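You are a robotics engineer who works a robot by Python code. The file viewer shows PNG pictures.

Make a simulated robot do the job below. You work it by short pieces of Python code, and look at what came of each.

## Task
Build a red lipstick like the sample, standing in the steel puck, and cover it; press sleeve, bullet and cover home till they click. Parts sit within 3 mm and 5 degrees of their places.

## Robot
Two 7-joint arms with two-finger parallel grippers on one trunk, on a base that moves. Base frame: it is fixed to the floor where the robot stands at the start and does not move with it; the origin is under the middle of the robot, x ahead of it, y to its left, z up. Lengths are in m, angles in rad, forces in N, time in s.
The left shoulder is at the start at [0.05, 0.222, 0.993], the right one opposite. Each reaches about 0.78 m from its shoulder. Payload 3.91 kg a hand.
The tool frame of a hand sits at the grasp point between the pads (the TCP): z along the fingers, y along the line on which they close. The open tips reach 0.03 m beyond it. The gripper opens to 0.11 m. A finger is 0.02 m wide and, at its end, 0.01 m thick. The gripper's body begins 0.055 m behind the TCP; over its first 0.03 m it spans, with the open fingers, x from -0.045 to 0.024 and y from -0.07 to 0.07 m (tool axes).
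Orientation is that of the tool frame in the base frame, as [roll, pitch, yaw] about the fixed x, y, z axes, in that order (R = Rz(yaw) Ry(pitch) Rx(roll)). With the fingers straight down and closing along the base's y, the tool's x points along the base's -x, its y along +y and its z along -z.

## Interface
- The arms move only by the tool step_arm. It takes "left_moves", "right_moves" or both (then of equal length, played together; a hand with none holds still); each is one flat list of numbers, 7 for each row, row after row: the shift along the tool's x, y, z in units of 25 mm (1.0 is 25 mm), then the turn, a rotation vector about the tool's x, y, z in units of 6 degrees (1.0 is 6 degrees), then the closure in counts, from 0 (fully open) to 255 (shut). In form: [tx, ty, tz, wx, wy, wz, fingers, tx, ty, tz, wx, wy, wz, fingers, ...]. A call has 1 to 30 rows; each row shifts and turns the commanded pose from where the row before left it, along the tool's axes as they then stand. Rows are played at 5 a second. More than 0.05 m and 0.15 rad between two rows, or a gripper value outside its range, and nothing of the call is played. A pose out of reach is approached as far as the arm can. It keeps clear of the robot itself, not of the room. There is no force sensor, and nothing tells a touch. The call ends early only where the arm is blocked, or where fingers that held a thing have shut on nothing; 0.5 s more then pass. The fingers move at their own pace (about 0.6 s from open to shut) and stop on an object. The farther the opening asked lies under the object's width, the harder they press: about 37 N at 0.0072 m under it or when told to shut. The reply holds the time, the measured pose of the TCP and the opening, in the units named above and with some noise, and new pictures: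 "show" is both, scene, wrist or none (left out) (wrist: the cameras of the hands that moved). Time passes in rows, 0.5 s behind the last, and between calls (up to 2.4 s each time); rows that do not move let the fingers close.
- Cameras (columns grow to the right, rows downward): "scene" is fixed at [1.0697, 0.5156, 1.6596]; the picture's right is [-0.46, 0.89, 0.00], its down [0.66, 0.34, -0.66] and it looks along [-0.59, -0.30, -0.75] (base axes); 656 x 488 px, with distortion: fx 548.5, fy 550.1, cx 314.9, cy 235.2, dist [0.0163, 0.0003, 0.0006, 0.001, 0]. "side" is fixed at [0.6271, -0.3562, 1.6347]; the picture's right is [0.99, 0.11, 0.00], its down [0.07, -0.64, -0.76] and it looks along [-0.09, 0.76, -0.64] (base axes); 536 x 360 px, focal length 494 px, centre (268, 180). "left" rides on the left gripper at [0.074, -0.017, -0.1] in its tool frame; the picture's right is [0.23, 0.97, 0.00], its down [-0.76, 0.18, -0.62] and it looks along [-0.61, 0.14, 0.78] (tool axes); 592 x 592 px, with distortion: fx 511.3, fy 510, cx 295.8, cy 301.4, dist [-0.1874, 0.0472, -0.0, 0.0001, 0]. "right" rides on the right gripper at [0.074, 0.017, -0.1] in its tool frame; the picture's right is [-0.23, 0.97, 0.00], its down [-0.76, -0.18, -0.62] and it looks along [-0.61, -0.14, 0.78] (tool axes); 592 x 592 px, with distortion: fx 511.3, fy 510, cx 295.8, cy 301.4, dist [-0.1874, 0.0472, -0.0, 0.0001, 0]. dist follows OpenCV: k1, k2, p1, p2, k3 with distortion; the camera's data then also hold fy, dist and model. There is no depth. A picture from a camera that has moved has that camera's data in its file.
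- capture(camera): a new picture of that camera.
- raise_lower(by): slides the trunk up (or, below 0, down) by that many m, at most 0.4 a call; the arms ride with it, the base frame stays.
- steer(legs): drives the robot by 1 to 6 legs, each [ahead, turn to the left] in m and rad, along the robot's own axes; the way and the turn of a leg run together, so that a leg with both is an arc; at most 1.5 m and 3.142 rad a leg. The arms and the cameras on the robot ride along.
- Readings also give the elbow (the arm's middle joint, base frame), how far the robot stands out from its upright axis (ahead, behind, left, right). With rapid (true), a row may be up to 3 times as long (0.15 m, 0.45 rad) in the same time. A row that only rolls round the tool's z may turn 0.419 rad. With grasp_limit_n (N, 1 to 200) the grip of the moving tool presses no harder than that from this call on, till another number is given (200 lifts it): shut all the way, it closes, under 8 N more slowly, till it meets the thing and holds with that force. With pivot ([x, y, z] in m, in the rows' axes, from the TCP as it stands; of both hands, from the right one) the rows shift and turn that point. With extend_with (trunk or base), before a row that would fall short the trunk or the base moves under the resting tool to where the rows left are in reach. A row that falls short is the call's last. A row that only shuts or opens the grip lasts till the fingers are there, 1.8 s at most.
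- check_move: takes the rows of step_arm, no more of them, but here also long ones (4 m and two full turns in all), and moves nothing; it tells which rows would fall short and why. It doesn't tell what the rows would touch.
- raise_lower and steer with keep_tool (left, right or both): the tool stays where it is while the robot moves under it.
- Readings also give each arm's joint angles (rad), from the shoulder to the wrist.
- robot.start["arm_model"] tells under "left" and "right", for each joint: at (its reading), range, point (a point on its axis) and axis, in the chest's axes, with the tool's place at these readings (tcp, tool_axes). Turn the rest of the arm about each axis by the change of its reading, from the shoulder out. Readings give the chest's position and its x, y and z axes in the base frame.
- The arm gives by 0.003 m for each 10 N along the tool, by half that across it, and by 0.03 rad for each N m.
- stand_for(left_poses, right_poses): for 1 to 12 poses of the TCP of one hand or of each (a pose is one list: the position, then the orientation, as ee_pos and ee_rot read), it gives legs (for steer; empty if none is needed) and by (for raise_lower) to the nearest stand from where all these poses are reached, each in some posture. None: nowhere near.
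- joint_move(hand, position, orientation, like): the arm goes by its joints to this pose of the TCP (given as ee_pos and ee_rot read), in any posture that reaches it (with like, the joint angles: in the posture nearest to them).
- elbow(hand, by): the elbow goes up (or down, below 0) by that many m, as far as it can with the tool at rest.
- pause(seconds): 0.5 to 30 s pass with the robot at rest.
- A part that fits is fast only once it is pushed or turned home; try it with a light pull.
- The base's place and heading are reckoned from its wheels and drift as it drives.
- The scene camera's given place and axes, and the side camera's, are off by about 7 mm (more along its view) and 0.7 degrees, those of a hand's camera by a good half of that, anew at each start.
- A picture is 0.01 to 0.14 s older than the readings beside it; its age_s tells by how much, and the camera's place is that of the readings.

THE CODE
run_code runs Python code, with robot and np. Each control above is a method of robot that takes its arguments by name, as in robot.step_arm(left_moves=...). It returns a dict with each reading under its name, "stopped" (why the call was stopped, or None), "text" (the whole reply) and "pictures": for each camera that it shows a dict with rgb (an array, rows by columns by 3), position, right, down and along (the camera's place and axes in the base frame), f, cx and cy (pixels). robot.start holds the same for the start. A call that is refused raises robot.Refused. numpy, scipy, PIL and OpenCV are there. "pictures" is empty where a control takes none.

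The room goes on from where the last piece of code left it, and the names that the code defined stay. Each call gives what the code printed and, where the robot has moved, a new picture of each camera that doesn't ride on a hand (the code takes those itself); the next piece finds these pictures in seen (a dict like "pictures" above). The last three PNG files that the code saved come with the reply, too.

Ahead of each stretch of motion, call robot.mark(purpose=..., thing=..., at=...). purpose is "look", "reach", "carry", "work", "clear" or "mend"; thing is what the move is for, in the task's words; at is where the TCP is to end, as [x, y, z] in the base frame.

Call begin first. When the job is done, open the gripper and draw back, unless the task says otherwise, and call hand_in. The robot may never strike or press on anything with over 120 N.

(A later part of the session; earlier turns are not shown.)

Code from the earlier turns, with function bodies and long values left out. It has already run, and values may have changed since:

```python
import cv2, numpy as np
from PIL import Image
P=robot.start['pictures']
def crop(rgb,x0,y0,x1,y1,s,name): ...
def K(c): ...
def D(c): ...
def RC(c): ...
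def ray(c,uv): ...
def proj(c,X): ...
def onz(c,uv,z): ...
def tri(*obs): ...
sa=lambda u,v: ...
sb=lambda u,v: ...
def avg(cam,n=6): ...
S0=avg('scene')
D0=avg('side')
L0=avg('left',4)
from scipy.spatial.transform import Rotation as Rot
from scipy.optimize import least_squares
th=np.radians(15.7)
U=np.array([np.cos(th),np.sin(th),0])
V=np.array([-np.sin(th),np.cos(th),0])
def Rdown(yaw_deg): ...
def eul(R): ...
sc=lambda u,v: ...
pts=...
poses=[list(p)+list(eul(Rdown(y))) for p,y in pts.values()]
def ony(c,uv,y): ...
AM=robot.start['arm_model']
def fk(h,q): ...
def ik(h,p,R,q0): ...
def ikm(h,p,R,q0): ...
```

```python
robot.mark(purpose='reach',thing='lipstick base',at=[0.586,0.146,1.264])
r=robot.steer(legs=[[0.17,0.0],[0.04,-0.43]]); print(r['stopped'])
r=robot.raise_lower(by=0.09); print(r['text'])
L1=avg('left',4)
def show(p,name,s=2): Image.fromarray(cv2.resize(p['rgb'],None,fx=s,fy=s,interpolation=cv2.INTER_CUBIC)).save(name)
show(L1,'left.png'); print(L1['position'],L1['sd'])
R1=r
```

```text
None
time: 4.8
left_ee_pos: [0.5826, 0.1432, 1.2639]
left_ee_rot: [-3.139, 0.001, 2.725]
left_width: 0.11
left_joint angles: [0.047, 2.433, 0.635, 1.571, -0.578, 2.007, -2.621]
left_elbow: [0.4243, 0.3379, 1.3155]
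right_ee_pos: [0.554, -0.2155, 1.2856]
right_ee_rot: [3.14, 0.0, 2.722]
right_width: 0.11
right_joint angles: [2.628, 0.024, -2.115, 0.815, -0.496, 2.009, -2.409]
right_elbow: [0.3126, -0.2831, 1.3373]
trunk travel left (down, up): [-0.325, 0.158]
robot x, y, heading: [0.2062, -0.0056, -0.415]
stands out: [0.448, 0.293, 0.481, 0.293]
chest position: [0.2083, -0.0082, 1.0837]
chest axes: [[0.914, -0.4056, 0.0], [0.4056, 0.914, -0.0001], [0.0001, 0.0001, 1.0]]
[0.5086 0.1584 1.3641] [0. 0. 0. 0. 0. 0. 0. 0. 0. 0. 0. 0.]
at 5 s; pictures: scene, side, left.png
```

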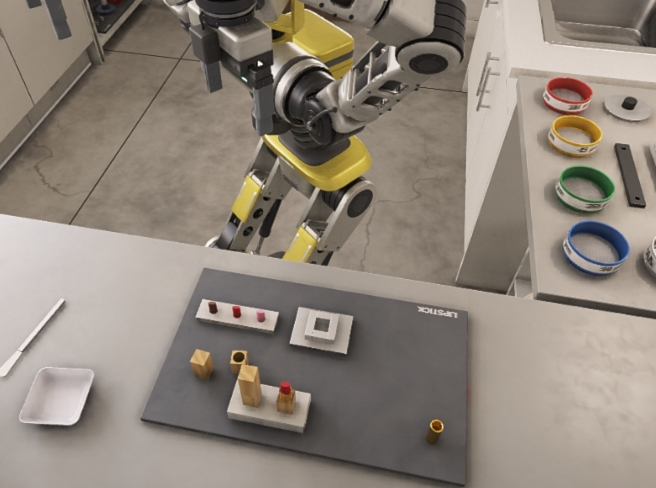

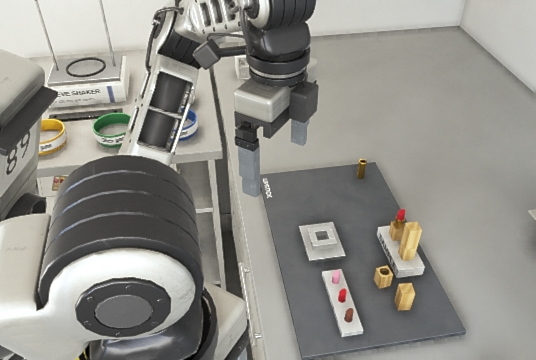

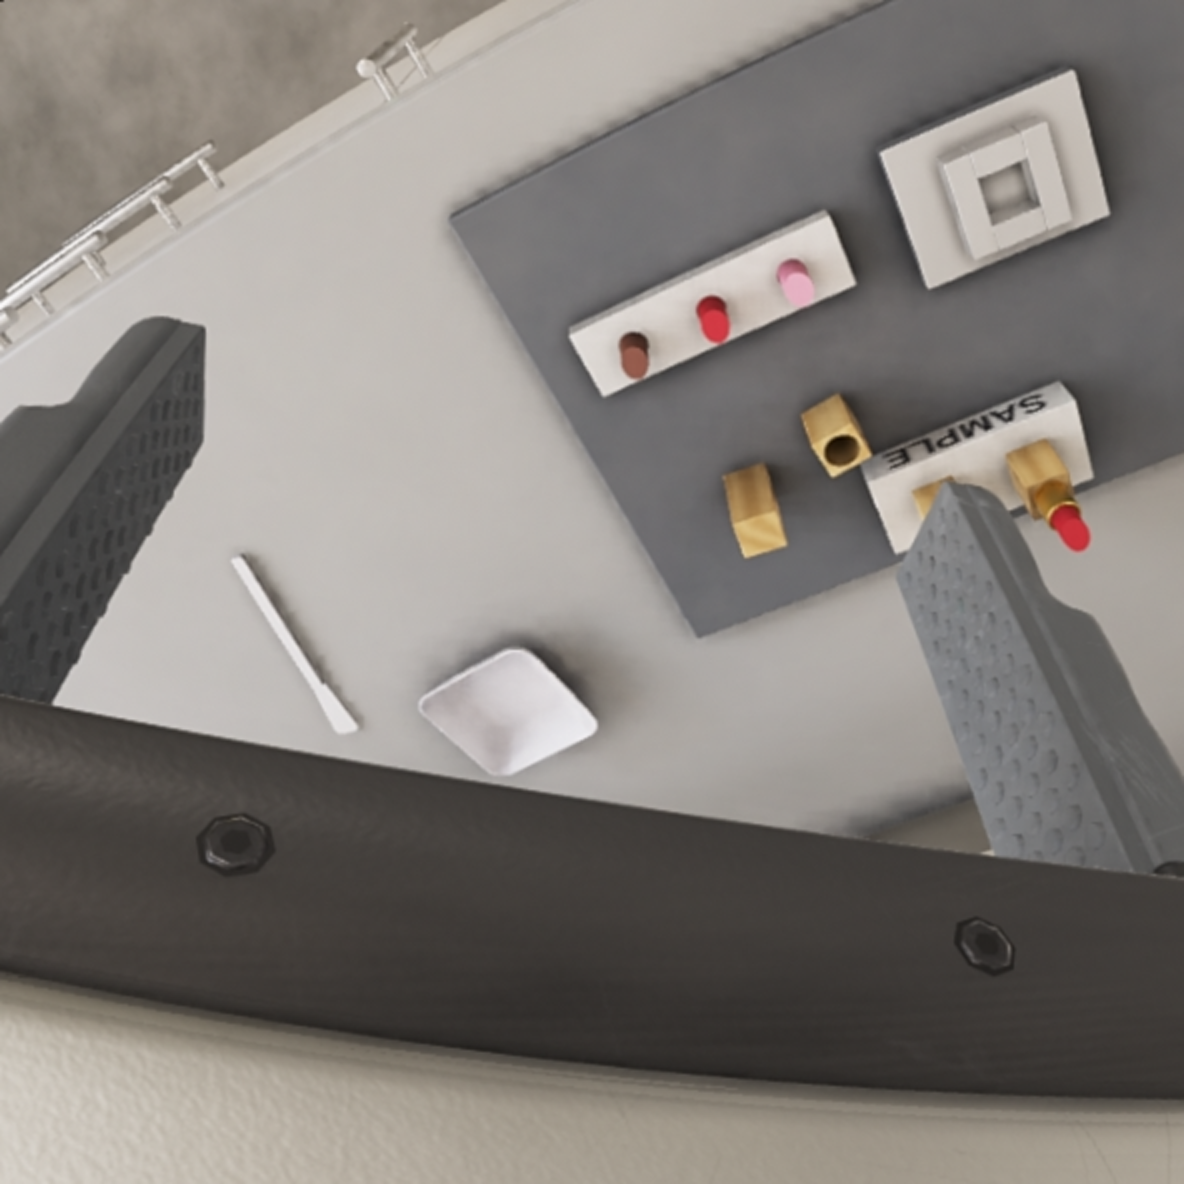

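```python
from scipy.spatial.transform import Slerp
def pose(r): return np.array(r['left_ee_pos']),Rot.from_euler('xyz',r['left_ee_rot']).as_matrix()
for rr,c in [(robot.start,L0),(R1,L1)]:
    p,R=pose(rr); print(R.T@(c['position']-p),(R.T@RC(c)).T.ravel())
cnt=lambda w: float(np.clip(255*(1-w/.11),0,255))
C={'p':pose(R1)[0],'R':Rdown(np.degrees(-0.4175)),'g':0.}
LOG=[]
def rows_for(path,p=None,R=None):
    p=C['p'] if p is None else p; R=C['R'] if R is None else R; out=[]
    for p2,R2,g in path:
        out+=list(R.T@(p2-p)/.025)+list(np.degrees(Rot.from_matrix(R.T@R2).as_rotvec())/6)+[g]; p,R=p2,R2
    return [float(x) for x in out]
def mkpath(p,R=None,g=None,n=8,via=()):
    R=C['R'] if R is None else R; g=C['g'] if g is None else g
    ctrl=[C['p']]+[np.array(v,float) for v in via]+[np.array(p,float)]
    sl=Slerp([0,1],Rot.from_matrix([C['R'],R])); path=[]
    for i in range(1,n+1):
        t=i/n; s=.3*t+.7*t*t*(3-2*t); s=min(s,1.); q=list(ctrl)
        while len(q)>1: q=[a*(1-s)+b*s for a,b in zip(q[:-1],q[1:])]
        path.append((q[0],sl(s).as_matrix(),C['g']+(g-C['g'])*s))
    return path
def yawof(R): return np.degrees(np.arctan2(-R[1,0],-R[0,0]))
def play(path,**kw):
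    global last
    r=robot.step_arm(left_moves=rows_for(path),**kw)
    C['p'],C['R'],C['g']=path[-1]; last=r; p,R=pose(r); LOG.append((dict(C),r))
    print('stopped',r['stopped'],'t',r['time'],'pos',p,'err mm',((p-C['p'])*1e3).round(1),'rot err deg',np.degrees(Rot.from_matrix(R@C['R'].T).as_rotvec()).round(2),'w',r['left_width'],'q',r['left_joint angles'],'chest',r['chest position'])
    return r
path=mkpath([.685,.222,1.10],Rdown(14),n=10)
print(robot.check_move(left_moves=rows_for(path+[(np.array([.766,.233,.96]),Rdown(25),0),(np.array([.655,.315,1.0]),Rdown(16),0),(np.array([.737,.524,.97]),Rdown(35),0),(np.array([.655,.315,1.1]),Rdown(16),0),(np.array([.798,.19,.96]),Rdown(10),0)]))['text'])
robot.mark(purpose='reach',thing='lipstick base',at=[0.766,0.233,0.962])
r=play(path); print(r['text'])
L2=avg('left',4);R2=r; show(L2,'left.png')
```

```text
[ 0.0738 -0.0167 -0.1007] [ 0.2275  0.9738 -0.0001 -0.761   0.1778 -0.6239 -0.6075  0.142   0.7815]
[ 0.0737 -0.0163 -0.1002] [ 0.2267  0.974  -0.0007 -0.7625  0.177  -0.6223 -0.606   0.1416  0.7828]
every row is in reach
stopped None t 7.3 pos [0.6848 0.222  1.1003] err mm [-0.2  0.   0.3] rot err deg [ 0.1  -0.03  0.07] w 0.11 q [0.031, 2.155, 0.213, 1.768, -0.949, 1.667, -2.196] chest [0.2083, -0.0084, 1.0837]
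time: 7.3
left_ee_pos: [0.6848, 0.222, 1.1003]
left_ee_rot: [3.14, 0.001, -2.896]
left_width: 0.11
left_joint angles: [0.031, 2.155, 0.213, 1.768, -0.949, 1.667, -2.196]
left_elbow: [0.4572, 0.3914, 1.2512]
right_ee_pos: [0.5538, -0.2156, 1.286]
right_ee_rot: [3.14, 0.002, 2.725]
right_width: 0.11
right_joint angles: [2.628, 0.023, -2.115, 0.813, -0.496, 2.009, -2.409]
right_elbow: [0.3126, -0.2831, 1.3373]
left joints allow a turn about the tool's z of: [0.873, -5.411]
trunk travel left (down, up): [-0.325, 0.158]
robot x, y, heading: [0.2062, -0.0056, -0.415]
stands out: [0.448, 0.293, 0.538, 0.293]
chest position: [0.2083, -0.0084, 1.0837]
chest axes: [[0.914, -0.4056, 0.0], [0.4056, 0.914, 0.0], [0.0, 0.0, 1.0]]
at 7 s; pictures: scene, side, left.png
```

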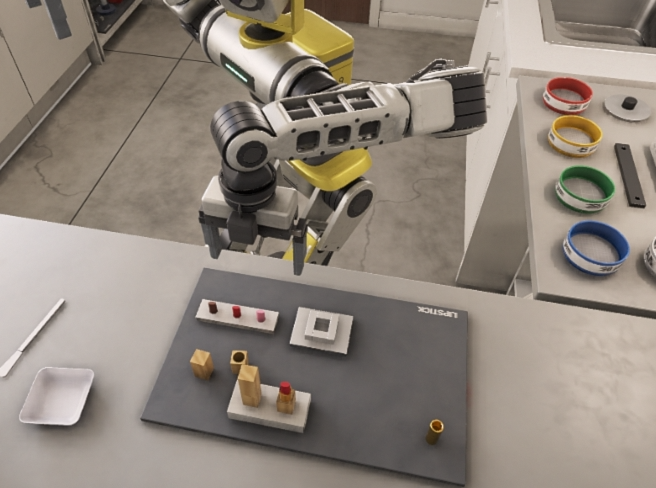

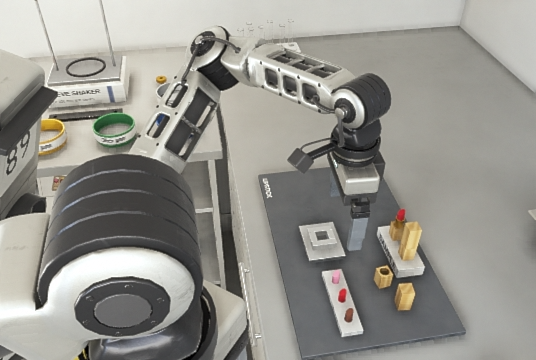

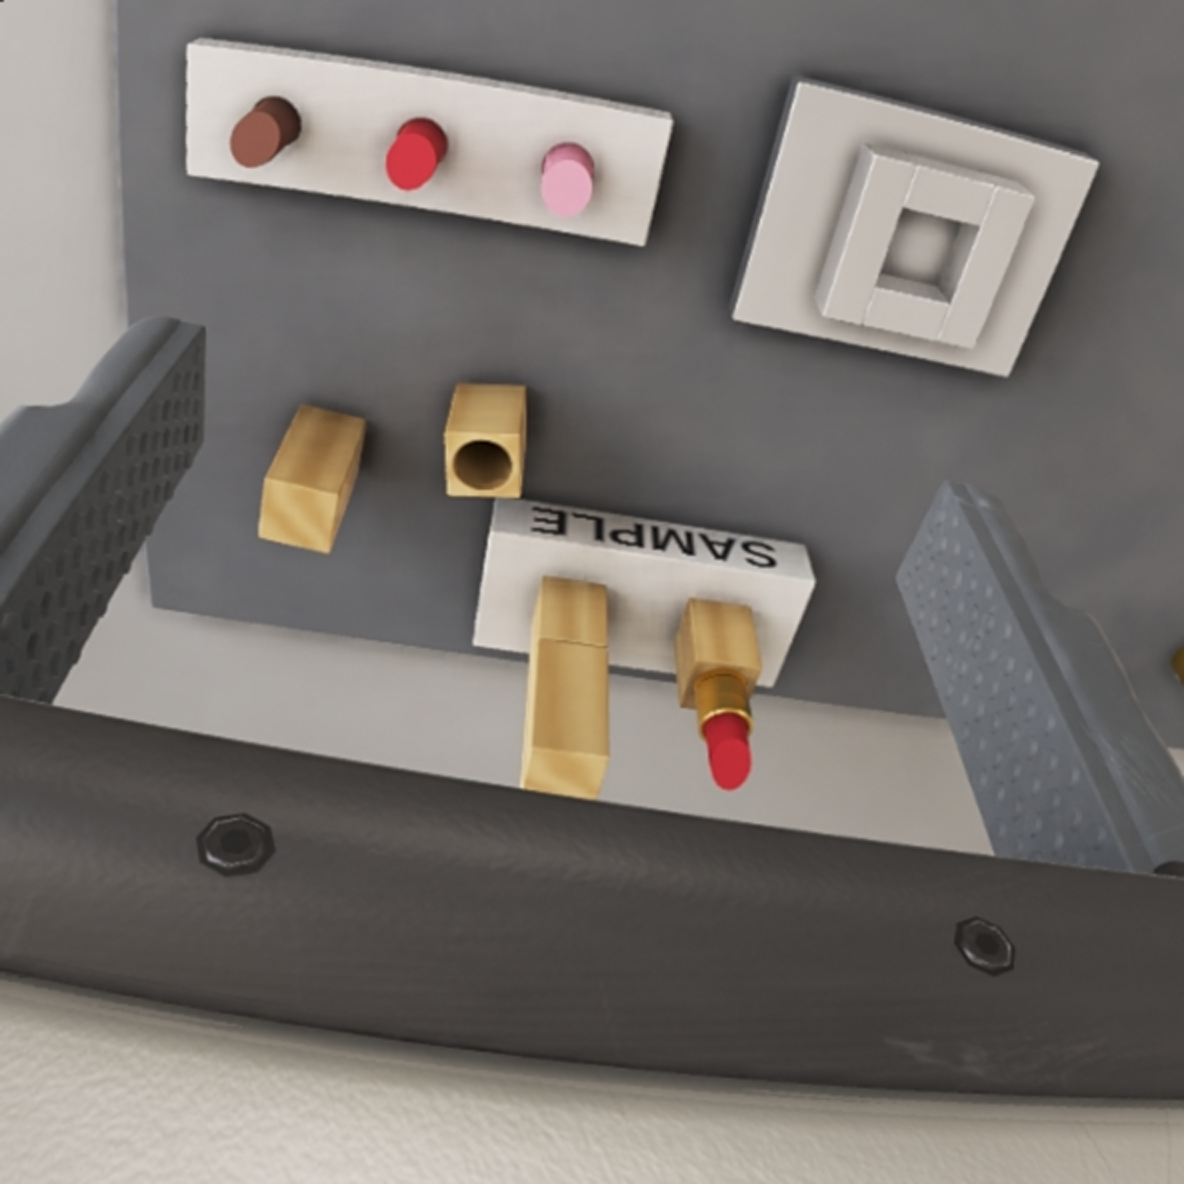

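```python
for c in (L0,L1,L2): print(RC(c)[2])
tc0=np.mean([pose(rr)[1].T@(c['position']-pose(rr)[0]) for rr,c in [(robot.start,L0),(R1,L1),(R2,L2)]],0)
Rc0=Rot.from_matrix([pose(rr)[1].T@RC(c) for rr,c in [(robot.start,L0),(R1,L1),(R2,L2)]]).mean().as_matrix()
print(tc0,Rc0.T)
print(P['left']['position'],robot.start['pictures']['left']['position'],L0['position'])
def camat(c,p,R):
    q=dict(c);q['position']=p;q['right'],q['down'],q['along']=R.T;return q
ct=camat(L2,tc0,Rc0)
print(proj(ct,[[.01,-.055,.03],[-.01,-.055,.03],[.01,.055,.03],[-.01,.055,.03],[0,0,.03],[0,0,0]])*2+.5)
h2=lambda u,v:((u+.5)/2-.5,(v+.5)/2-.5)
for uv in [(204,328),(204,440),(948,482),(896,578)]: print(onz(ct,h2(*uv),.03))
M={'pk1':((928,289),(733,318)),'pk2':((1110,214),(1008,377)),'pk3':((1074,71),(1099,162)),'pk4':((880,154),(798,82)),
'h1':((996,224),(877,286)),'h2':((1042,205),(951,303)),'h3':((1024,160),(980,227)),'h4':((977,180),(903,208)),
'r1':((604,397),(187,174)),'r2':((857,283),(645,246)),'r3':((830,215),(672,120)),'r4':((570,337),(187,46)),
'b1':((833,478),(446,495)),'b2':((871,456),(521,497)),'b3':((852,425),(521,434)),'b4':((815,444),(444,431)),
'c1':((746,558),(258,539)),'c2':((788,545),(329,552)),'c3':((778,511),(338,491)),'c4':((735,524),(264,479)),
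's2':((1094,477),(774,686)),'s3':((1077,402),(816,580)),'s1':((897,554),(473,644))}
X0={}
for k,(a,b) in M.items():
    X,e=tri((L1,h2(*a)),(L2,h2(*b)));X0[k]=X;print(k,X,round(e[0]*1e3,2))
crop(L2['rgb'],355,25,565,200,6,'a.png')
crop(L2['rgb'],225,180,425,410,5,'b.png')
crop(L2['rgb'],85,10,345,130,5,'c.png')
```

```text
[-0.0013  0.6228 -0.7824]
[-0.002   0.6226 -0.7825]
[ 0.0015  0.6219 -0.7831]
[ 0.0732 -0.0168 -0.1002] [[ 0.2262  0.9741 -0.0003]
 [-0.7625  0.1769 -0.6224]
 [-0.6062  0.141   0.7827]]
[0.2072 0.2723 1.2751] [0.2072 0.2723 1.2751] [0.2072 0.2723 1.2751]
[[217.0293 316.3006]
 [213.8821 439.7613]
 [959.445  470.6335]
 [907.4419 573.3022]
 [590.2031 451.4991]
 [589.9126 574.3842]]
[ 0.0079 -0.0568  0.03  ]
[-0.0104 -0.0565  0.03  ]
[0.0077 0.0541 0.03  ]
[-0.0113  0.0535  0.03  ]
pk1 [0.7068 0.2806 0.9095] 0.06
pk2 [0.681  0.3682 0.9108] 0.14
pk3 [0.613  0.3468 0.9134] 0.05
pk4 [0.6388 0.2599 0.9126] 0.17
h1 [0.6757 0.3099 0.9186] 0.38
h2 [0.6682 0.3299 0.9229] 0.01
h3 [0.6446 0.3189 0.9307] 0.57
h4 [0.6517 0.2988 0.9274] 0.18
r1 [0.7331 0.1205 0.9179] 0.36
r2 [0.7008 0.2476 0.9044] 0.34
r3 [0.6642 0.2361 0.9092] 0.53
r4 [0.7    0.1103 0.9163] 0.53
b1 [0.755  0.2173 0.9865] 0.54
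b2 [0.7804 0.2456 0.9322] 0.18
b3 [0.7524 0.2339 0.9472] 0.17
b4 [0.7527 0.2134 0.9605] 1.3
c1 [0.8085 0.1769 0.9629] 0.3
c2 [0.8013 0.1972 0.9665] 0.18
c3 [0.7692 0.1925 0.9832] 0.35
c4 [0.7827 0.1733 0.9701] 0.38
s2 [0.8208 0.368  0.9202] 0.18
s3 [0.7742 0.355  0.9178] 0.64
s1 [0.8555 0.2607 0.9167] 0.8
at 7 s; pictures: a.png, b.png, c.png
```

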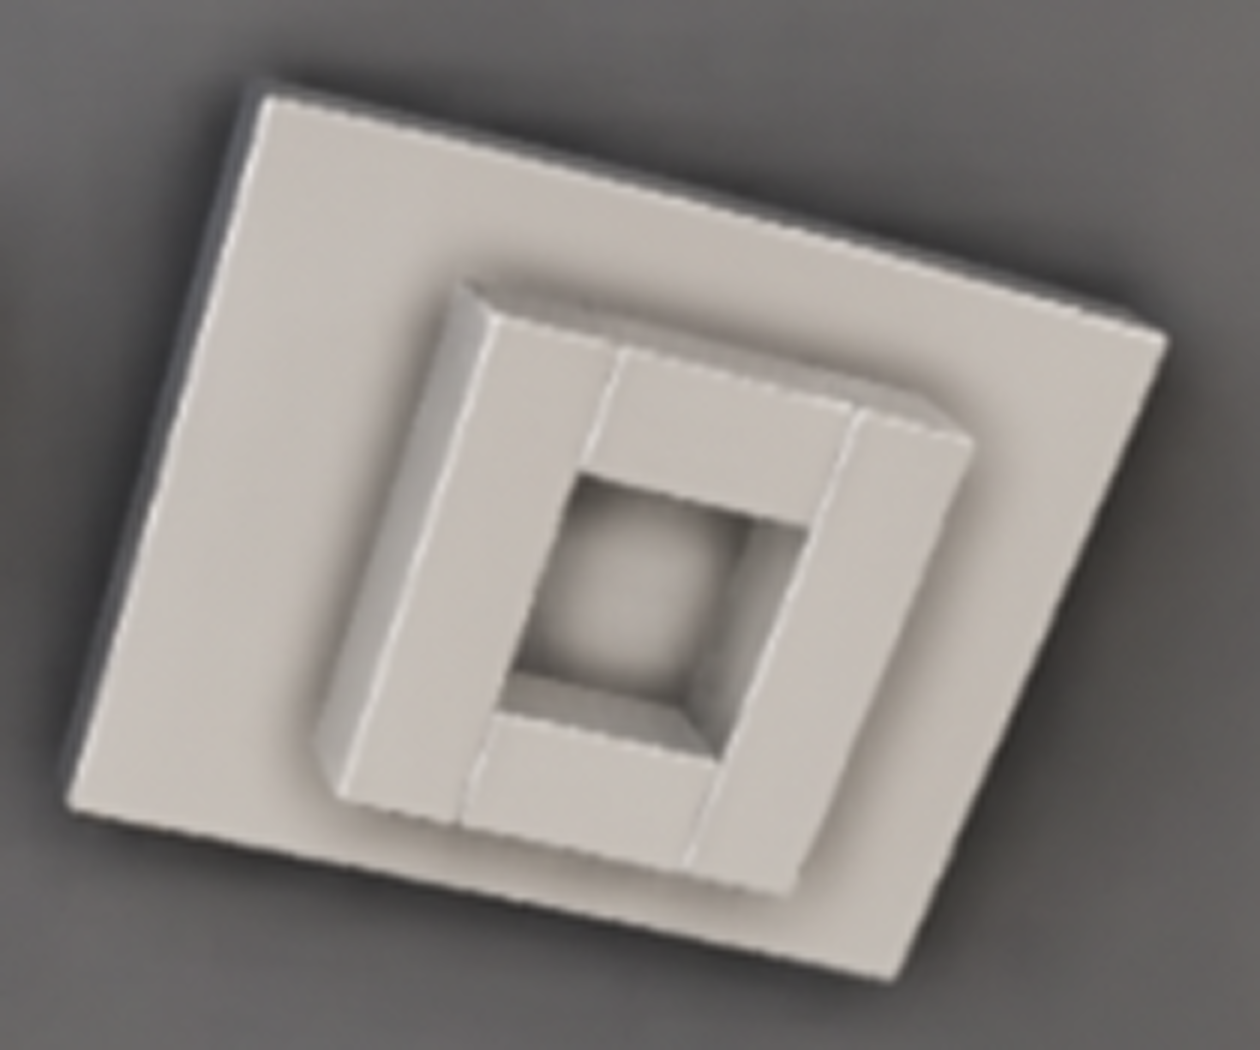

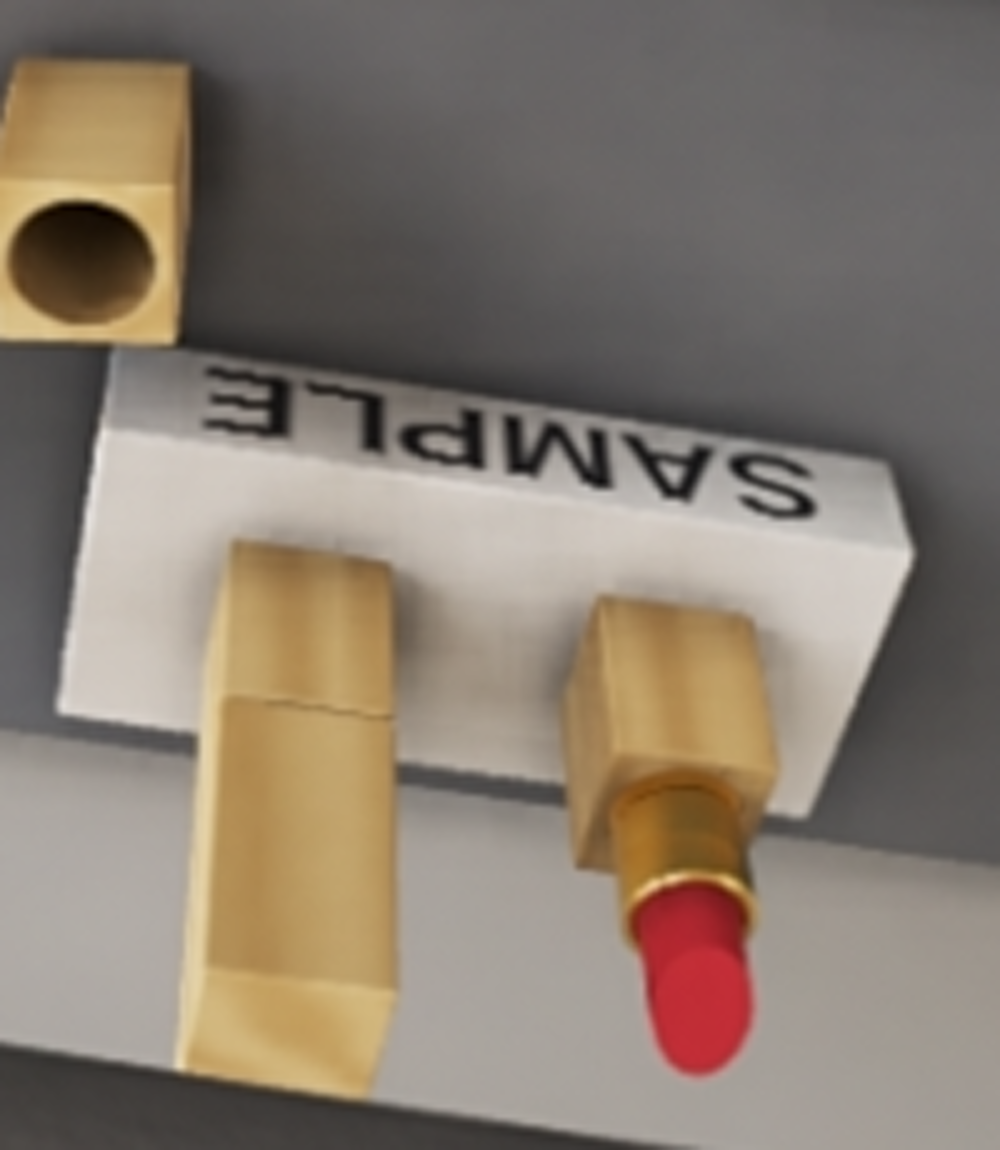

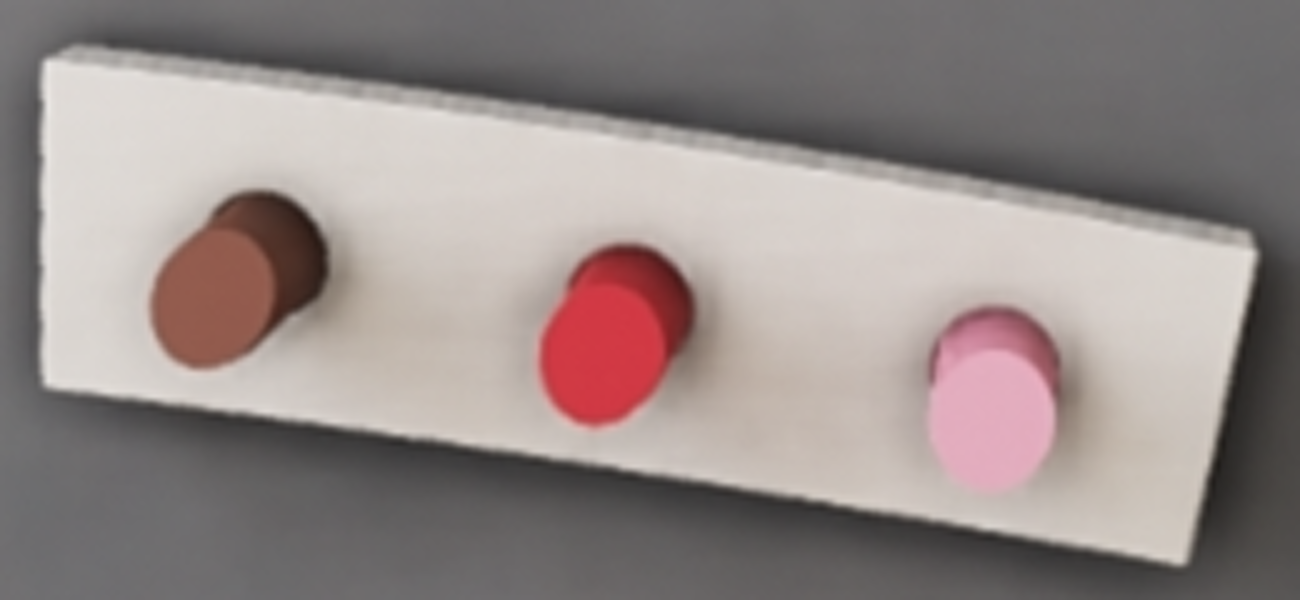

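```python
def zoom(c,x0,y0,w,h,s,gain=1.):
    im=cv2.resize(c['rgbf'][y0:y0+h,x0:x0+w],None,fx=s,fy=s,interpolation=cv2.INTER_CUBIC)
    return np.ascontiguousarray(np.clip(im*gain,0,255).astype(np.uint8))
Image.fromarray(np.hstack([zoom(L0,50,145,70,100,9,1.3),zoom(L0,435,225,70,100,9,1.3)])).save('a.png')
```

```text
at 7 s; pictures: a.png
```

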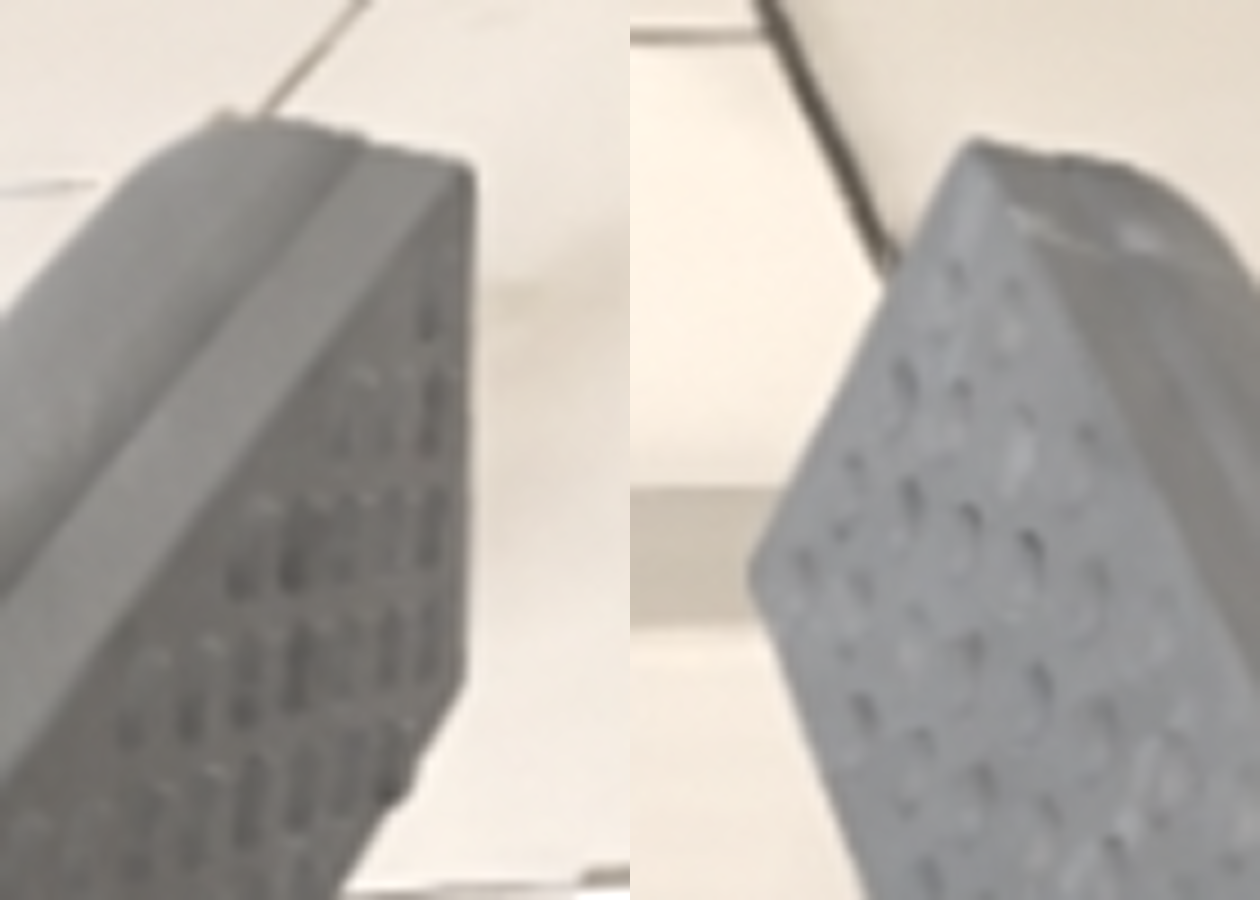

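```python
zz=lambda x0,y0,s:(lambda u,v:(x0+(u+.5)/s-.5,y0+(v+.5)/s-.5))
FING=[(1,-1,zz(50,145,9)(476,163)),(-1,-1,zz(50,145,9)(467,685)),(1,1,zz(435,225,9)(342,135)),(-1,1,zz(435,225,9)(117,570))]
# parameters in mm / deg : value, prior mean, prior sd
Q={};PR={}
def addp(k,v,sd): Q[k]=float(v);PR[k]=(float(v),sd)
addp('z0',908,20)
for o,vals in {'mat':(704,325,15.7,140,230,0),'pk':(659,313,16.5,35,45,6),'rk':(695,180,15.7,17,65,10),'sp':(807,305,16.5,24,55,16),'b':(768,232,25,11,11,32),'c':(800,188,10,11,11,48),'s1':(812,283,16.5,11,11,80),'s2':(799,331,16.5,11,11,32)}.items():
    for n,v in zip('xytabh',vals):
        if o in('s1','s2') and n in 'abh': continue
        if o in('b','c') and n=='b': continue
        if o=='mat' and n=='h': continue
        addp(o+'.'+n,v,20)
addp('pk.bh',14,5);addp('pk.ba',23.5,3);addp('pk.ha',11.5,3);addp('b.r',8.4,2)
addp('fw',9.5,1);addp('fz',30,.5);addp('fy',55,.3)
def add6(k,sp,sr):
    for i in range(6): addp(f'{k}{i}',0,sp if i<3 else sr)
add6('cam',3,.4)
for k in ('left','scene','side'): addp('bias.'+k,0,.2)
VW={}
def addview(name,c,kind,w=None,skip=(),objs=None,mask=None):
    v=dict(c=c,kind=kind,w=w,skip=skip,objs=objs,mask=mask,E={},pts=[])
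    Uu,_,Vt=np.linalg.svd(RC(c)); R=Uu@Vt
    if kind=='left':
        v['R']=R@Rc0.T; v['p']=(c['position']-v['R']@tc0)*1e3; add6(name+'_',.25,.06)
    else:
        v['R']=R; v['p']=np.array(c['position'])*1e3
        if kind+'0' not in Q: add6(kind,10,1)
    VW[name]=v
def g6(q,k): 
    a=np.array([q[f'{k}{i}'] for i in range(6)]); return a[:3],cv2.Rodrigues(np.radians(a[3:]))[0]
def camtool(q):
    t,R=g6(q,'cam'); return tc0*1e3+t,R@Rc0
def toolpose(q,n):
    v=VW[n];t,R=g6(q,n+'_'); return v['p']+t,R@v['R']
def campose(q,n):
    v=VW[n]
    if v['kind']=='left':
        p,R=toolpose(q,n);t,Rc=camtool(q); return p+R@t,R@Rc
    t,R=g6(q,v['kind']); return v['p']+t,R@v['R']
def pj(c,p,R,X):
    Y=(np.atleast_2d(X)-p)@R; x=Y[:,0]/Y[:,2];y=Y[:,1]/Y[:,2];k1,k2,p1,p2,_=D(c);r2=x*x+y*y;f=1+k1*r2+k2*r2*r2
    return np.stack([(x*f+2*p1*x*y+p2*(r2+2*x*x))*c['f']+c['cx'],(y*f+p1*(r2+2*y*y)+2*p2*x*y)*c.get('fy',c['f'])+c['cy']],1)
SG=np.array([[1,-1],[1,1],[-1,1],[-1,-1]])
def boxes(q):
    z=q['z0'];g=lambda o:(q[o+'.x'],q[o+'.y'],q[o+'.t'])
    B={'mat':g('mat')+(q['mat.a'],q['mat.b'],z-6,z)}
    for o in('pk','rk','sp'): B[o]=g(o)+(q[o+'.a'],q[o+'.b'],z,z+q[o+'.h'])
    zp=z+q['pk.h'];zs=z+q['sp.h']
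    B['blk']=g('pk')+(q['pk.ba'],q['pk.ba'],zp,zp+q['pk.bh']);B['hole']=g('pk')+(q['pk.ha'],q['pk.ha'],zp,zp+q['pk.bh'])
    for o in 'bc': B[o]=g(o)+(q[o+'.a'],q[o+'.a'],z,z+q[o+'.h'])
    B['s1']=g('s1')+(q['b.a'],q['b.a'],zs,zs+q['b.h']+q['c.h']);B['s2']=g('s2')+(q['b.a'],q['b.a'],zs,zs+q['b.h'])
    if 'b2.x' in q: B['b2']=g('b2')+(q['b.a'],q['b.a'],zp,zp+q['b.h'])
    return B
def corners(b):
    x,y,t,a,bb,z0,z1=b;c,s=np.cos(np.radians(t)),np.sin(np.radians(t));L=SG*[a,bb];XY=L@np.array([[c,s],[-s,c]])+[x,y]
    o=np.empty((8,3));o[:4,:2]=XY;o[4:,:2]=XY;o[:4,2]=z1;o[4:,2]=z0;return o
def epts(q,CO,key,s):
    o,i,j=key
    if i=='circ':
        return CO[o][:4].mean(0)+q['b.r']*np.stack([np.cos(s),np.sin(s),0*s],1)
    return CO[o][i]+(CO[o][j]-CO[o][i])*s[:,None]
def resid(q,usepts=1.,detail=False):
    CO={k:corners(b) for k,b in boxes(q).items()};out=[];det={}
    for n,v in VW.items():
        p,R=campose(q,n)
        if v['pts'] and usepts:
            out.append(((pj(v['c'],p,R,np.array([CO[o][i] for o,i,_ in v['pts']]))-np.array([x[2] for x in v['pts']]))*usepts).ravel())
        if v['E']:
            X=np.concatenate([epts(q,CO,k,e[0]) for k,e in v['E'].items()]);uv,nn,sg,wt=v['EE']
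            d=((pj(v['c'],p,R,X)-uv)*nn).sum(1)-sg*q['bias.'+v['kind']];out.append(d*wt);det[n]=d
    t,R=camtool(q);out.append(((pj(L0,t,R,np.array([[a*q['fw'],b*q['fy'],q['fz']] for a,b,_ in FING]))-[f[2] for f in FING])/.7).ravel());det['f']=out[-1]*.7
    out.append(np.array([(q[k]-m)/s for k,(m,s) in PR.items()]))
    return det if detail else np.concatenate(out)
def solve(usepts=1.,keys=None):
    global SD
    keys=keys or list(Q)
    def f(x):
        q=dict(Q);q.update(zip(keys,x0+x));return resid(q,usepts)
    x0=np.array([Q[k] for k in keys]);s=least_squares(f,np.zeros(len(keys)),loss='soft_l1',max_nfev=12,diff_step=None,x_scale='jac')
    Q.update(zip(keys,map(float,x0+s.x)));SD=dict(zip(keys,np.sqrt(np.diag(np.linalg.inv(s.jac.T@s.jac)))));return s.cost
def rep(pre=None):
    print('; '.join(f'{k}={v:.2f}({SD.get(k,0):.2f})' for k,v in Q.items() if pre is None or k.startswith(pre)))
ALL=['mat','pk','blk','hole','rk','sp','b','c','s1','s2']
addview('L1',L1,'left',110,objs=ALL);addview('L2',L2,'left',110,objs=ALL);addview('S0',S0,'scene',objs=ALL);addview('D0',D0,'side',objs=ALL)
nm={'pk':'pk','h':'hole','r':'rk','b':'b','c':'c','s':'sp'}
for k,(a,b) in M.items():
    VW['L1']['pts'].append((nm[k[:-1]],int(k[-1])-1,h2(*a)));VW['L2']['pts'].append((nm[k[:-1]],int(k[-1])-1,h2(*b)))
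VW['L1']['pts']+=[('mat',0,h2(698,638)),('mat',3,h2(451,221))]
f5=zz(225,180,5)
VW['L2']['pts']+=[('mat',0,h2(153,606)),('b',6,h2(526,386)),('b',7,h2(456,384)),('c',6,h2(366,419)),('c',7,h2(301,405)),('s1',7,f5(233,540)),('s1',6,f5(390,563)),('s1',2,f5(397,990)),('s1',3,f5(207,966)),('s2',7,f5(600,594)),('s2',6,f5(752,616)),('s2',2,f5(778,770))]
VW['S0']['pts']=[('pk',i,sa(*p)) for i,p in enumerate([(720,383),(1060,443),(1100,215),(775,162)])]+[('b',i,sa(*p)) for i,p in enumerate([(361,502),(456,505),(462,423),(372,423)])]+[('c',i,sa(*p)) for i,p in enumerate([(122,488),(201,513),(238,435),(163,414)])]+[('rk',i,sa(*p)) for i,p in enumerate([(153,222),(623,305),(655,193),(197,114)])]+[('sp',0,sa(341,790)),('sp',1,sa(806,882)),('sp',2,sa(847,680)),('mat',2,(468,310)),('mat',1,(465,483)),('mat',0,(141,418))]
VW['D0']['pts']=[('pk',i,sb(*p)) for i,p in enumerate([(395,633),(318,432),(113,457),(177,664)])]+[('b',i,sc(*p)) for i,p in enumerate([(832,195),(772,100),(660,130),(715,225)])]+[('c',i,sc(*p)) for i,p in enumerate([(1052,380),(1015,280),(888,285),(920,388)])]+[('rk',1,sc(313,140)),('rk',2,sc(118,163)),('mat',2,(258.5,174)),('mat',1,(375,162)),('mat',0,(466,331))]
import time;t0=time.time();print(solve(),time.time()-t0);rep()
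```

```text
21.16933570308038 0.3914527893066406
z0=907.98(2.29); mat.x=705.71(1.31); mat.y=326.59(1.37); mat.t=16.31(0.25); mat.a=137.37(0.99); mat.b=227.40(1.45); pk.x=657.63(0.78); pk.y=313.03(0.98); pk.t=16.48(0.28); pk.a=34.64(0.31); pk.b=44.91(0.35); pk.h=8.09(1.16); rk.x=696.99(0.97); rk.y=178.88(0.67); rk.t=16.61(0.26); rk.a=17.67(0.28); rk.b=64.77(0.48); rk.h=9.33(1.27); sp.x=805.32(1.43); sp.y=304.32(1.11); sp.t=16.45(0.47); sp.a=24.50(0.52); sp.b=54.92(0.48); sp.h=20.62(0.97); b.x=769.53(1.21); b.y=230.99(0.77); b.t=24.47(0.95); b.a=10.83(0.16); b.h=31.41(0.57); c.x=801.39(1.38); c.y=186.77(0.74); c.t=11.40(0.97); c.a=10.70(0.18); c.h=45.84(0.62); s1.x=813.43(1.59); s1.y=280.68(1.04); s1.t=16.51(2.19); s2.x=799.02(1.48); s2.y=328.47(1.37); s2.t=16.52(2.79); pk.bh=14.37(0.83); pk.ba=23.50(3.00); pk.ha=11.28(0.20); b.r=8.40(2.00); fw=9.45(0.15); fz=29.94(0.50); fy=54.74(0.40); cam0=0.96(0.77); cam1=1.78(0.50); cam2=0.65(1.06); cam3=0.06(0.14); cam4=-0.02(0.18); cam5=-0.04(0.14); bias.left=-0.00(0.20); bias.scene=-0.00(0.20); bias.side=-0.00(0.20); L1_0=0.01(0.25); L1_1=-0.14(0.30); L1_2=-0.05(0.25); L1_3=-0.07(0.10); L1_4=0.01(0.06); L1_5=-0.05(0.07); L2_0=-0.05(0.25); L2_1=0.17(0.32); L2_2=0.07(0.26); L2_3=0.02(0.06); L2_4=-0.01(0.06); L2_5=0.01(0.06); scene0=5.03(6.51); scene1=1.74(6.43); scene2=6.60(5.55); scene3=0.09(0.44); scene4=-0.19(0.45); scene5=0.30(0.26); side0=1.28(6.99); side1=5.58(5.28); side2=-8.92(7.50); side3=-0.20(0.41); side4=-0.23(0.44); side5=0.13(0.33)
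at 7 s; pictures: none, as the robot has not moved
```

```python
r=play(mkpath([.7695,.231,.988],Rdown(24.5),cnt(.04),n=9,via=[[.7695,.231,1.06]]))
L3=avg('left',4);R3=r; show(L3,'left.png')
from scipy.ndimage import map_coordinates,gaussian_filter1d
def hitbox(o,X,lo,hi):
    d=X-o; d=np.where(abs(d)<1e-9,1e-9,d); t1=(lo-o)/d;t2=(hi-o)/d
    tn=np.minimum(t1,t2).max(1);tf=np.maximum(t1,t2).min(1); return (tn<tf)&(tn<1)&(tf>0)
def visible(n,X,own,B):
    v=VW[n];p,R=campose(Q,n);ok=np.ones(len(X),bool)
    for o in v['objs']:
        if o=='hole' or (own=='hole' and o=='blk'): continue
        x,y,t,a,b,z0,z1=B[o];Rz=Rot.from_euler('z',t,degrees=True).as_matrix();c=np.array([x,y,0])
        m=-.15 if o==own else 2.5
        ok&=~hitbox((p-c)@Rz,(X-c)@Rz,np.array([-a-m,-b-m,z0+.15]),np.array([a+m,b+m,z1-.15]))
    uv=pj(v['c'],p,R,X);H,W=v['c']['rgb'].shape[:2];Y=(X-p)@R
    ok&=(uv[:,0]>8)&(uv[:,0]<W-8)&(uv[:,1]>8)&(uv[:,1]<H-8)&(np.hypot(Y[:,0],Y[:,1])<.95*Y[:,2])
    if v['kind']=='left':
        ok&=uv[:,1]<np.interp(uv[:,0],[0,250,500,592],[347,388,428,438])-8
        tp,tR=toolpose(Q,n)
        for s in(-1,1):
            ys=sorted([s*(v['w']/2-2),s*(v['w']/2+17)]);ok&=~hitbox((p-tp)@tR,(X-tp)@tR,np.array([-13,ys[0],-60]),np.array([13,ys[1],32]))
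        if v['mask'] is not None: ok&=~hitbox((p-tp)@tR,(X-tp)@tR,np.array([-14,-14,0]),np.array([14,14,v['mask']]))
    return ok
def edge1(img,uv,nn,rng=3.,along=2):
    ts=np.arange(-rng-2,rng+2.01,.25);tt=np.array([-nn[1],nn[0]]);al=np.arange(-along,along+.1,1.)
    G=uv+ts[:,None,None]*nn+al[None,:,None]*tt
    pr=np.stack([map_coordinates(img[...,k],[G[...,1],G[...,0]],order=1).mean(1) for k in range(3)],1)
    g=gaussian_filter1d(pr,2.5,axis=0,order=1,mode='nearest')*4;m=np.linalg.norm(g,axis=1)
    ins=np.where(abs(ts)<=rng)[0];i=ins[np.argmax(m[ins])]
    if i in(ins[0],ins[-1]): return None
    d=ts[i]+.25*.5*(m[i-1]-m[i+1])/(m[i-1]-2*m[i]+m[i+1]); return uv+d*nn,m[i],np.sign(g[i]@[.3,.6,.1])
def measure(n,rng=2.5):
    v=VW[n];B=boxes(Q);CO={k:corners(b) for k,b in B.items()};p,R=campose(Q,n);E={}
    for o in v['objs']:
        if o in v['skip']: continue
        keys=[(o,i,(i+1)%4) for i in range(4)]
        if o in('b','c','s1','s2','b2'): keys+=[(o,i,i+4) for i in range(4)]+[(o,4+i,4+(i+1)%4) for i in range(4)]
        if o=='s2': keys=keys[4:]
        if o=='blk': keys=[]
        if o in('b','b2') and v['kind']=='left': keys.append((o,'circ',0))
        x,y,t,a,b,_,_=B[o];pl=(p-[x,y,0])@Rot.from_euler('z',t,degrees=True).as_matrix();face=[pl[0]>a,pl[1]>b,pl[0]<-a,pl[1]<-b]
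        for k in keys:
            if k[1]!='circ':
                if k[2]<4 and face[k[1]] and o not in('pk','hole'): continue   # inner crease: low contrast
                if k[2]==k[1]+4 and face[k[1]]==face[k[1]-1]: continue
                Ln=np.linalg.norm(CO[o][k[1]]-CO[o][k[2]])*v['c']['f']/np.linalg.norm(CO[o].mean(0)-p)
                s=np.linspace(.2,.8,int(np.clip(Ln/7,2,12))) if o!='mat' else np.linspace(.03,.97,20)
                if np.linalg.norm(np.diff(pj(v['c'],p,R,CO[o][[k[1],k[2]]]),axis=0))<9: continue
            else: s=np.linspace(0,2*np.pi,17)[:-1]
            X=epts(Q,CO,k,s);ok=visible(n,X,o,B);uv=pj(v['c'],p,R,X);tg=pj(v['c'],p,R,epts(Q,CO,k,s+1e-3))-uv;tg/=np.linalg.norm(tg,axis=1)[:,None];rows=[]
            for i in np.where(ok)[0]:
                nn=np.array([tg[i,1],-tg[i,0]]);e=edge1(v['c']['rgbf'],uv[i],nn,rng,1 if k[1]=='circ' or v['kind']!='left' else 2)
                if e and e[1]>12: rows.append((s[i],e[0],nn,e[2],1/(.6 if o=='mat' else .3)))
            if rows: E[k]=[np.array(x) for x in zip(*rows)]
    v['E']=E;v['EE']=[np.concatenate([e[i] for e in E.values()]) for i in(1,2,3,4)]
addview('L3',L3,'left',40,objs=ALL)
for rng in (4,2.5,2):
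    for n in VW: measure(n,rng if n=='L3' else 2)
    solve(.5)
rep();print({k:(len(d),round(float(np.std(d)),2)) for k,d in resid(Q,detail=True).items()})
def overlay(n,x0,y0,w,h,s,name,extra=(),gain=1.):
    v=VW[n];im=zoom(v['c'],x0,y0,w,h,s,gain);p,R=campose(Q,n);B=boxes(Q);CO={k:corners(b) for k,b in B.items()}
    f=lambda uv:tuple(int(a) for a in np.round(((np.array(uv)-[x0,y0]+.5)*s-.5)))
    for o in v['objs']:
        for k in [(o,i,(i+1)%4) for i in range(4)]+[(o,i,i+4) for i in range(4)]+[(o,4+i,4+(i+1)%4) for i in range(4)]:
            X=epts(Q,CO,k,np.linspace(0,1,14))
            for uv in pj(v['c'],p,R,X)[visible(n,X,o,B)]: cv2.circle(im,f(uv),1,(0,255,0),-1)
    if v['E']:
        for uv in v['EE'][0]: cv2.circle(im,f(uv),2,(255,0,255),-1)
    for X in extra:
        for uv in pj(v['c'],p,R,X): cv2.circle(im,f(uv),1,(0,80,255),-1)
    Image.fromarray(im).save(name)
overlay('L3',0,0,592,440,2,'a.png')
```

```text
stopped None t 9.5 pos [0.7705 0.231  0.9876] err mm [ 1.   0.  -0.4] rot err deg [ 0.02  0.32 -0.06] w 0.04 q [-0.403, 2.155, 0.227, 1.581, -1.026, 1.358, -2.161] chest [0.2083, -0.0083, 1.0837]
z0=906.26(0.95); mat.x=705.28(0.54); mat.y=327.46(0.46); mat.t=16.41(0.12); mat.a=139.04(0.34); mat.b=229.14(0.39); pk.x=657.25(0.43); pk.y=313.30(0.37); pk.t=16.45(0.13); pk.a=35.07(0.06); pk.b=45.19(0.07); pk.h=9.27(0.25); rk.x=697.04(0.50); rk.y=178.53(0.32); rk.t=16.47(0.14); rk.a=18.25(0.22); rk.b=65.32(0.13); rk.h=9.38(0.39); sp.x=806.18(0.53); sp.y=304.84(0.45); sp.t=16.64(0.30); sp.a=24.75(0.20); sp.b=55.14(0.11); sp.h=21.47(0.23); b.x=770.34(0.48); b.y=231.11(0.35); b.t=24.59(0.19); b.a=10.93(0.03); b.h=31.73(0.14); c.x=802.77(0.54); c.y=186.69(0.37); c.t=10.53(0.26); c.a=10.99(0.05); c.h=45.49(0.16); s1.x=813.61(0.51); s1.y=281.03(0.42); s1.t=16.04(0.31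); s2.x=799.21(0.52); s2.y=329.17(0.45); s2.t=15.51(0.59); pk.bh=14.03(0.13); pk.ba=23.50(3.00); pk.ha=11.60(0.05); b.r=8.79(0.04); fw=9.50(0.13); fz=30.00(0.49); fy=55.00(0.27); cam0=1.50(0.44); cam1=1.73(0.24); cam2=0.10(0.82); cam3=0.10(0.06); cam4=-0.07(0.07); cam5=-0.10(0.10); bias.left=0.06(0.04); bias.scene=0.07(0.04); bias.side=0.06(0.04); L1_0=0.09(0.26); L1_1=-0.04(0.24); L1_2=-0.07(0.25); L1_3=-0.03(0.05); L1_4=0.03(0.05); L1_5=-0.06(0.05); L2_0=-0.43(0.28); L2_1=0.28(0.26); L2_2=0.11(0.18); L2_3=0.04(0.05); L2_4=-0.03(0.06); L2_5=0.02(0.05); scene0=14.15(2.36); scene1=-0.01(1.72); scene2=11.39(1.96); scene3=0.49(0.12); scene4=0.26(0.17); scene5=0.35(0.12); side0=6.63(2.29); side1=5.33(1.61); side2=-3.81(2.33); side3=-0.42(0.13); side4=0.10(0.13); side5=0.25(0.13); L3_0=0.14(0.28); L3_1=-0.18(0.28); L3_2=-0.04(0.22); L3_3=0.00(0.05); L3_4=0.02(0.06); L3_5=0.03(0.05)
{'L1': (184, 0.25), 'L2': (260, 0.26), 'S0': (147, 0.26), 'D0': (128, 0.19), 'L3': (146, 0.16), 'f': (8, 0.15)}
at 9 s; pictures: scene, side, left.png, a.png
```

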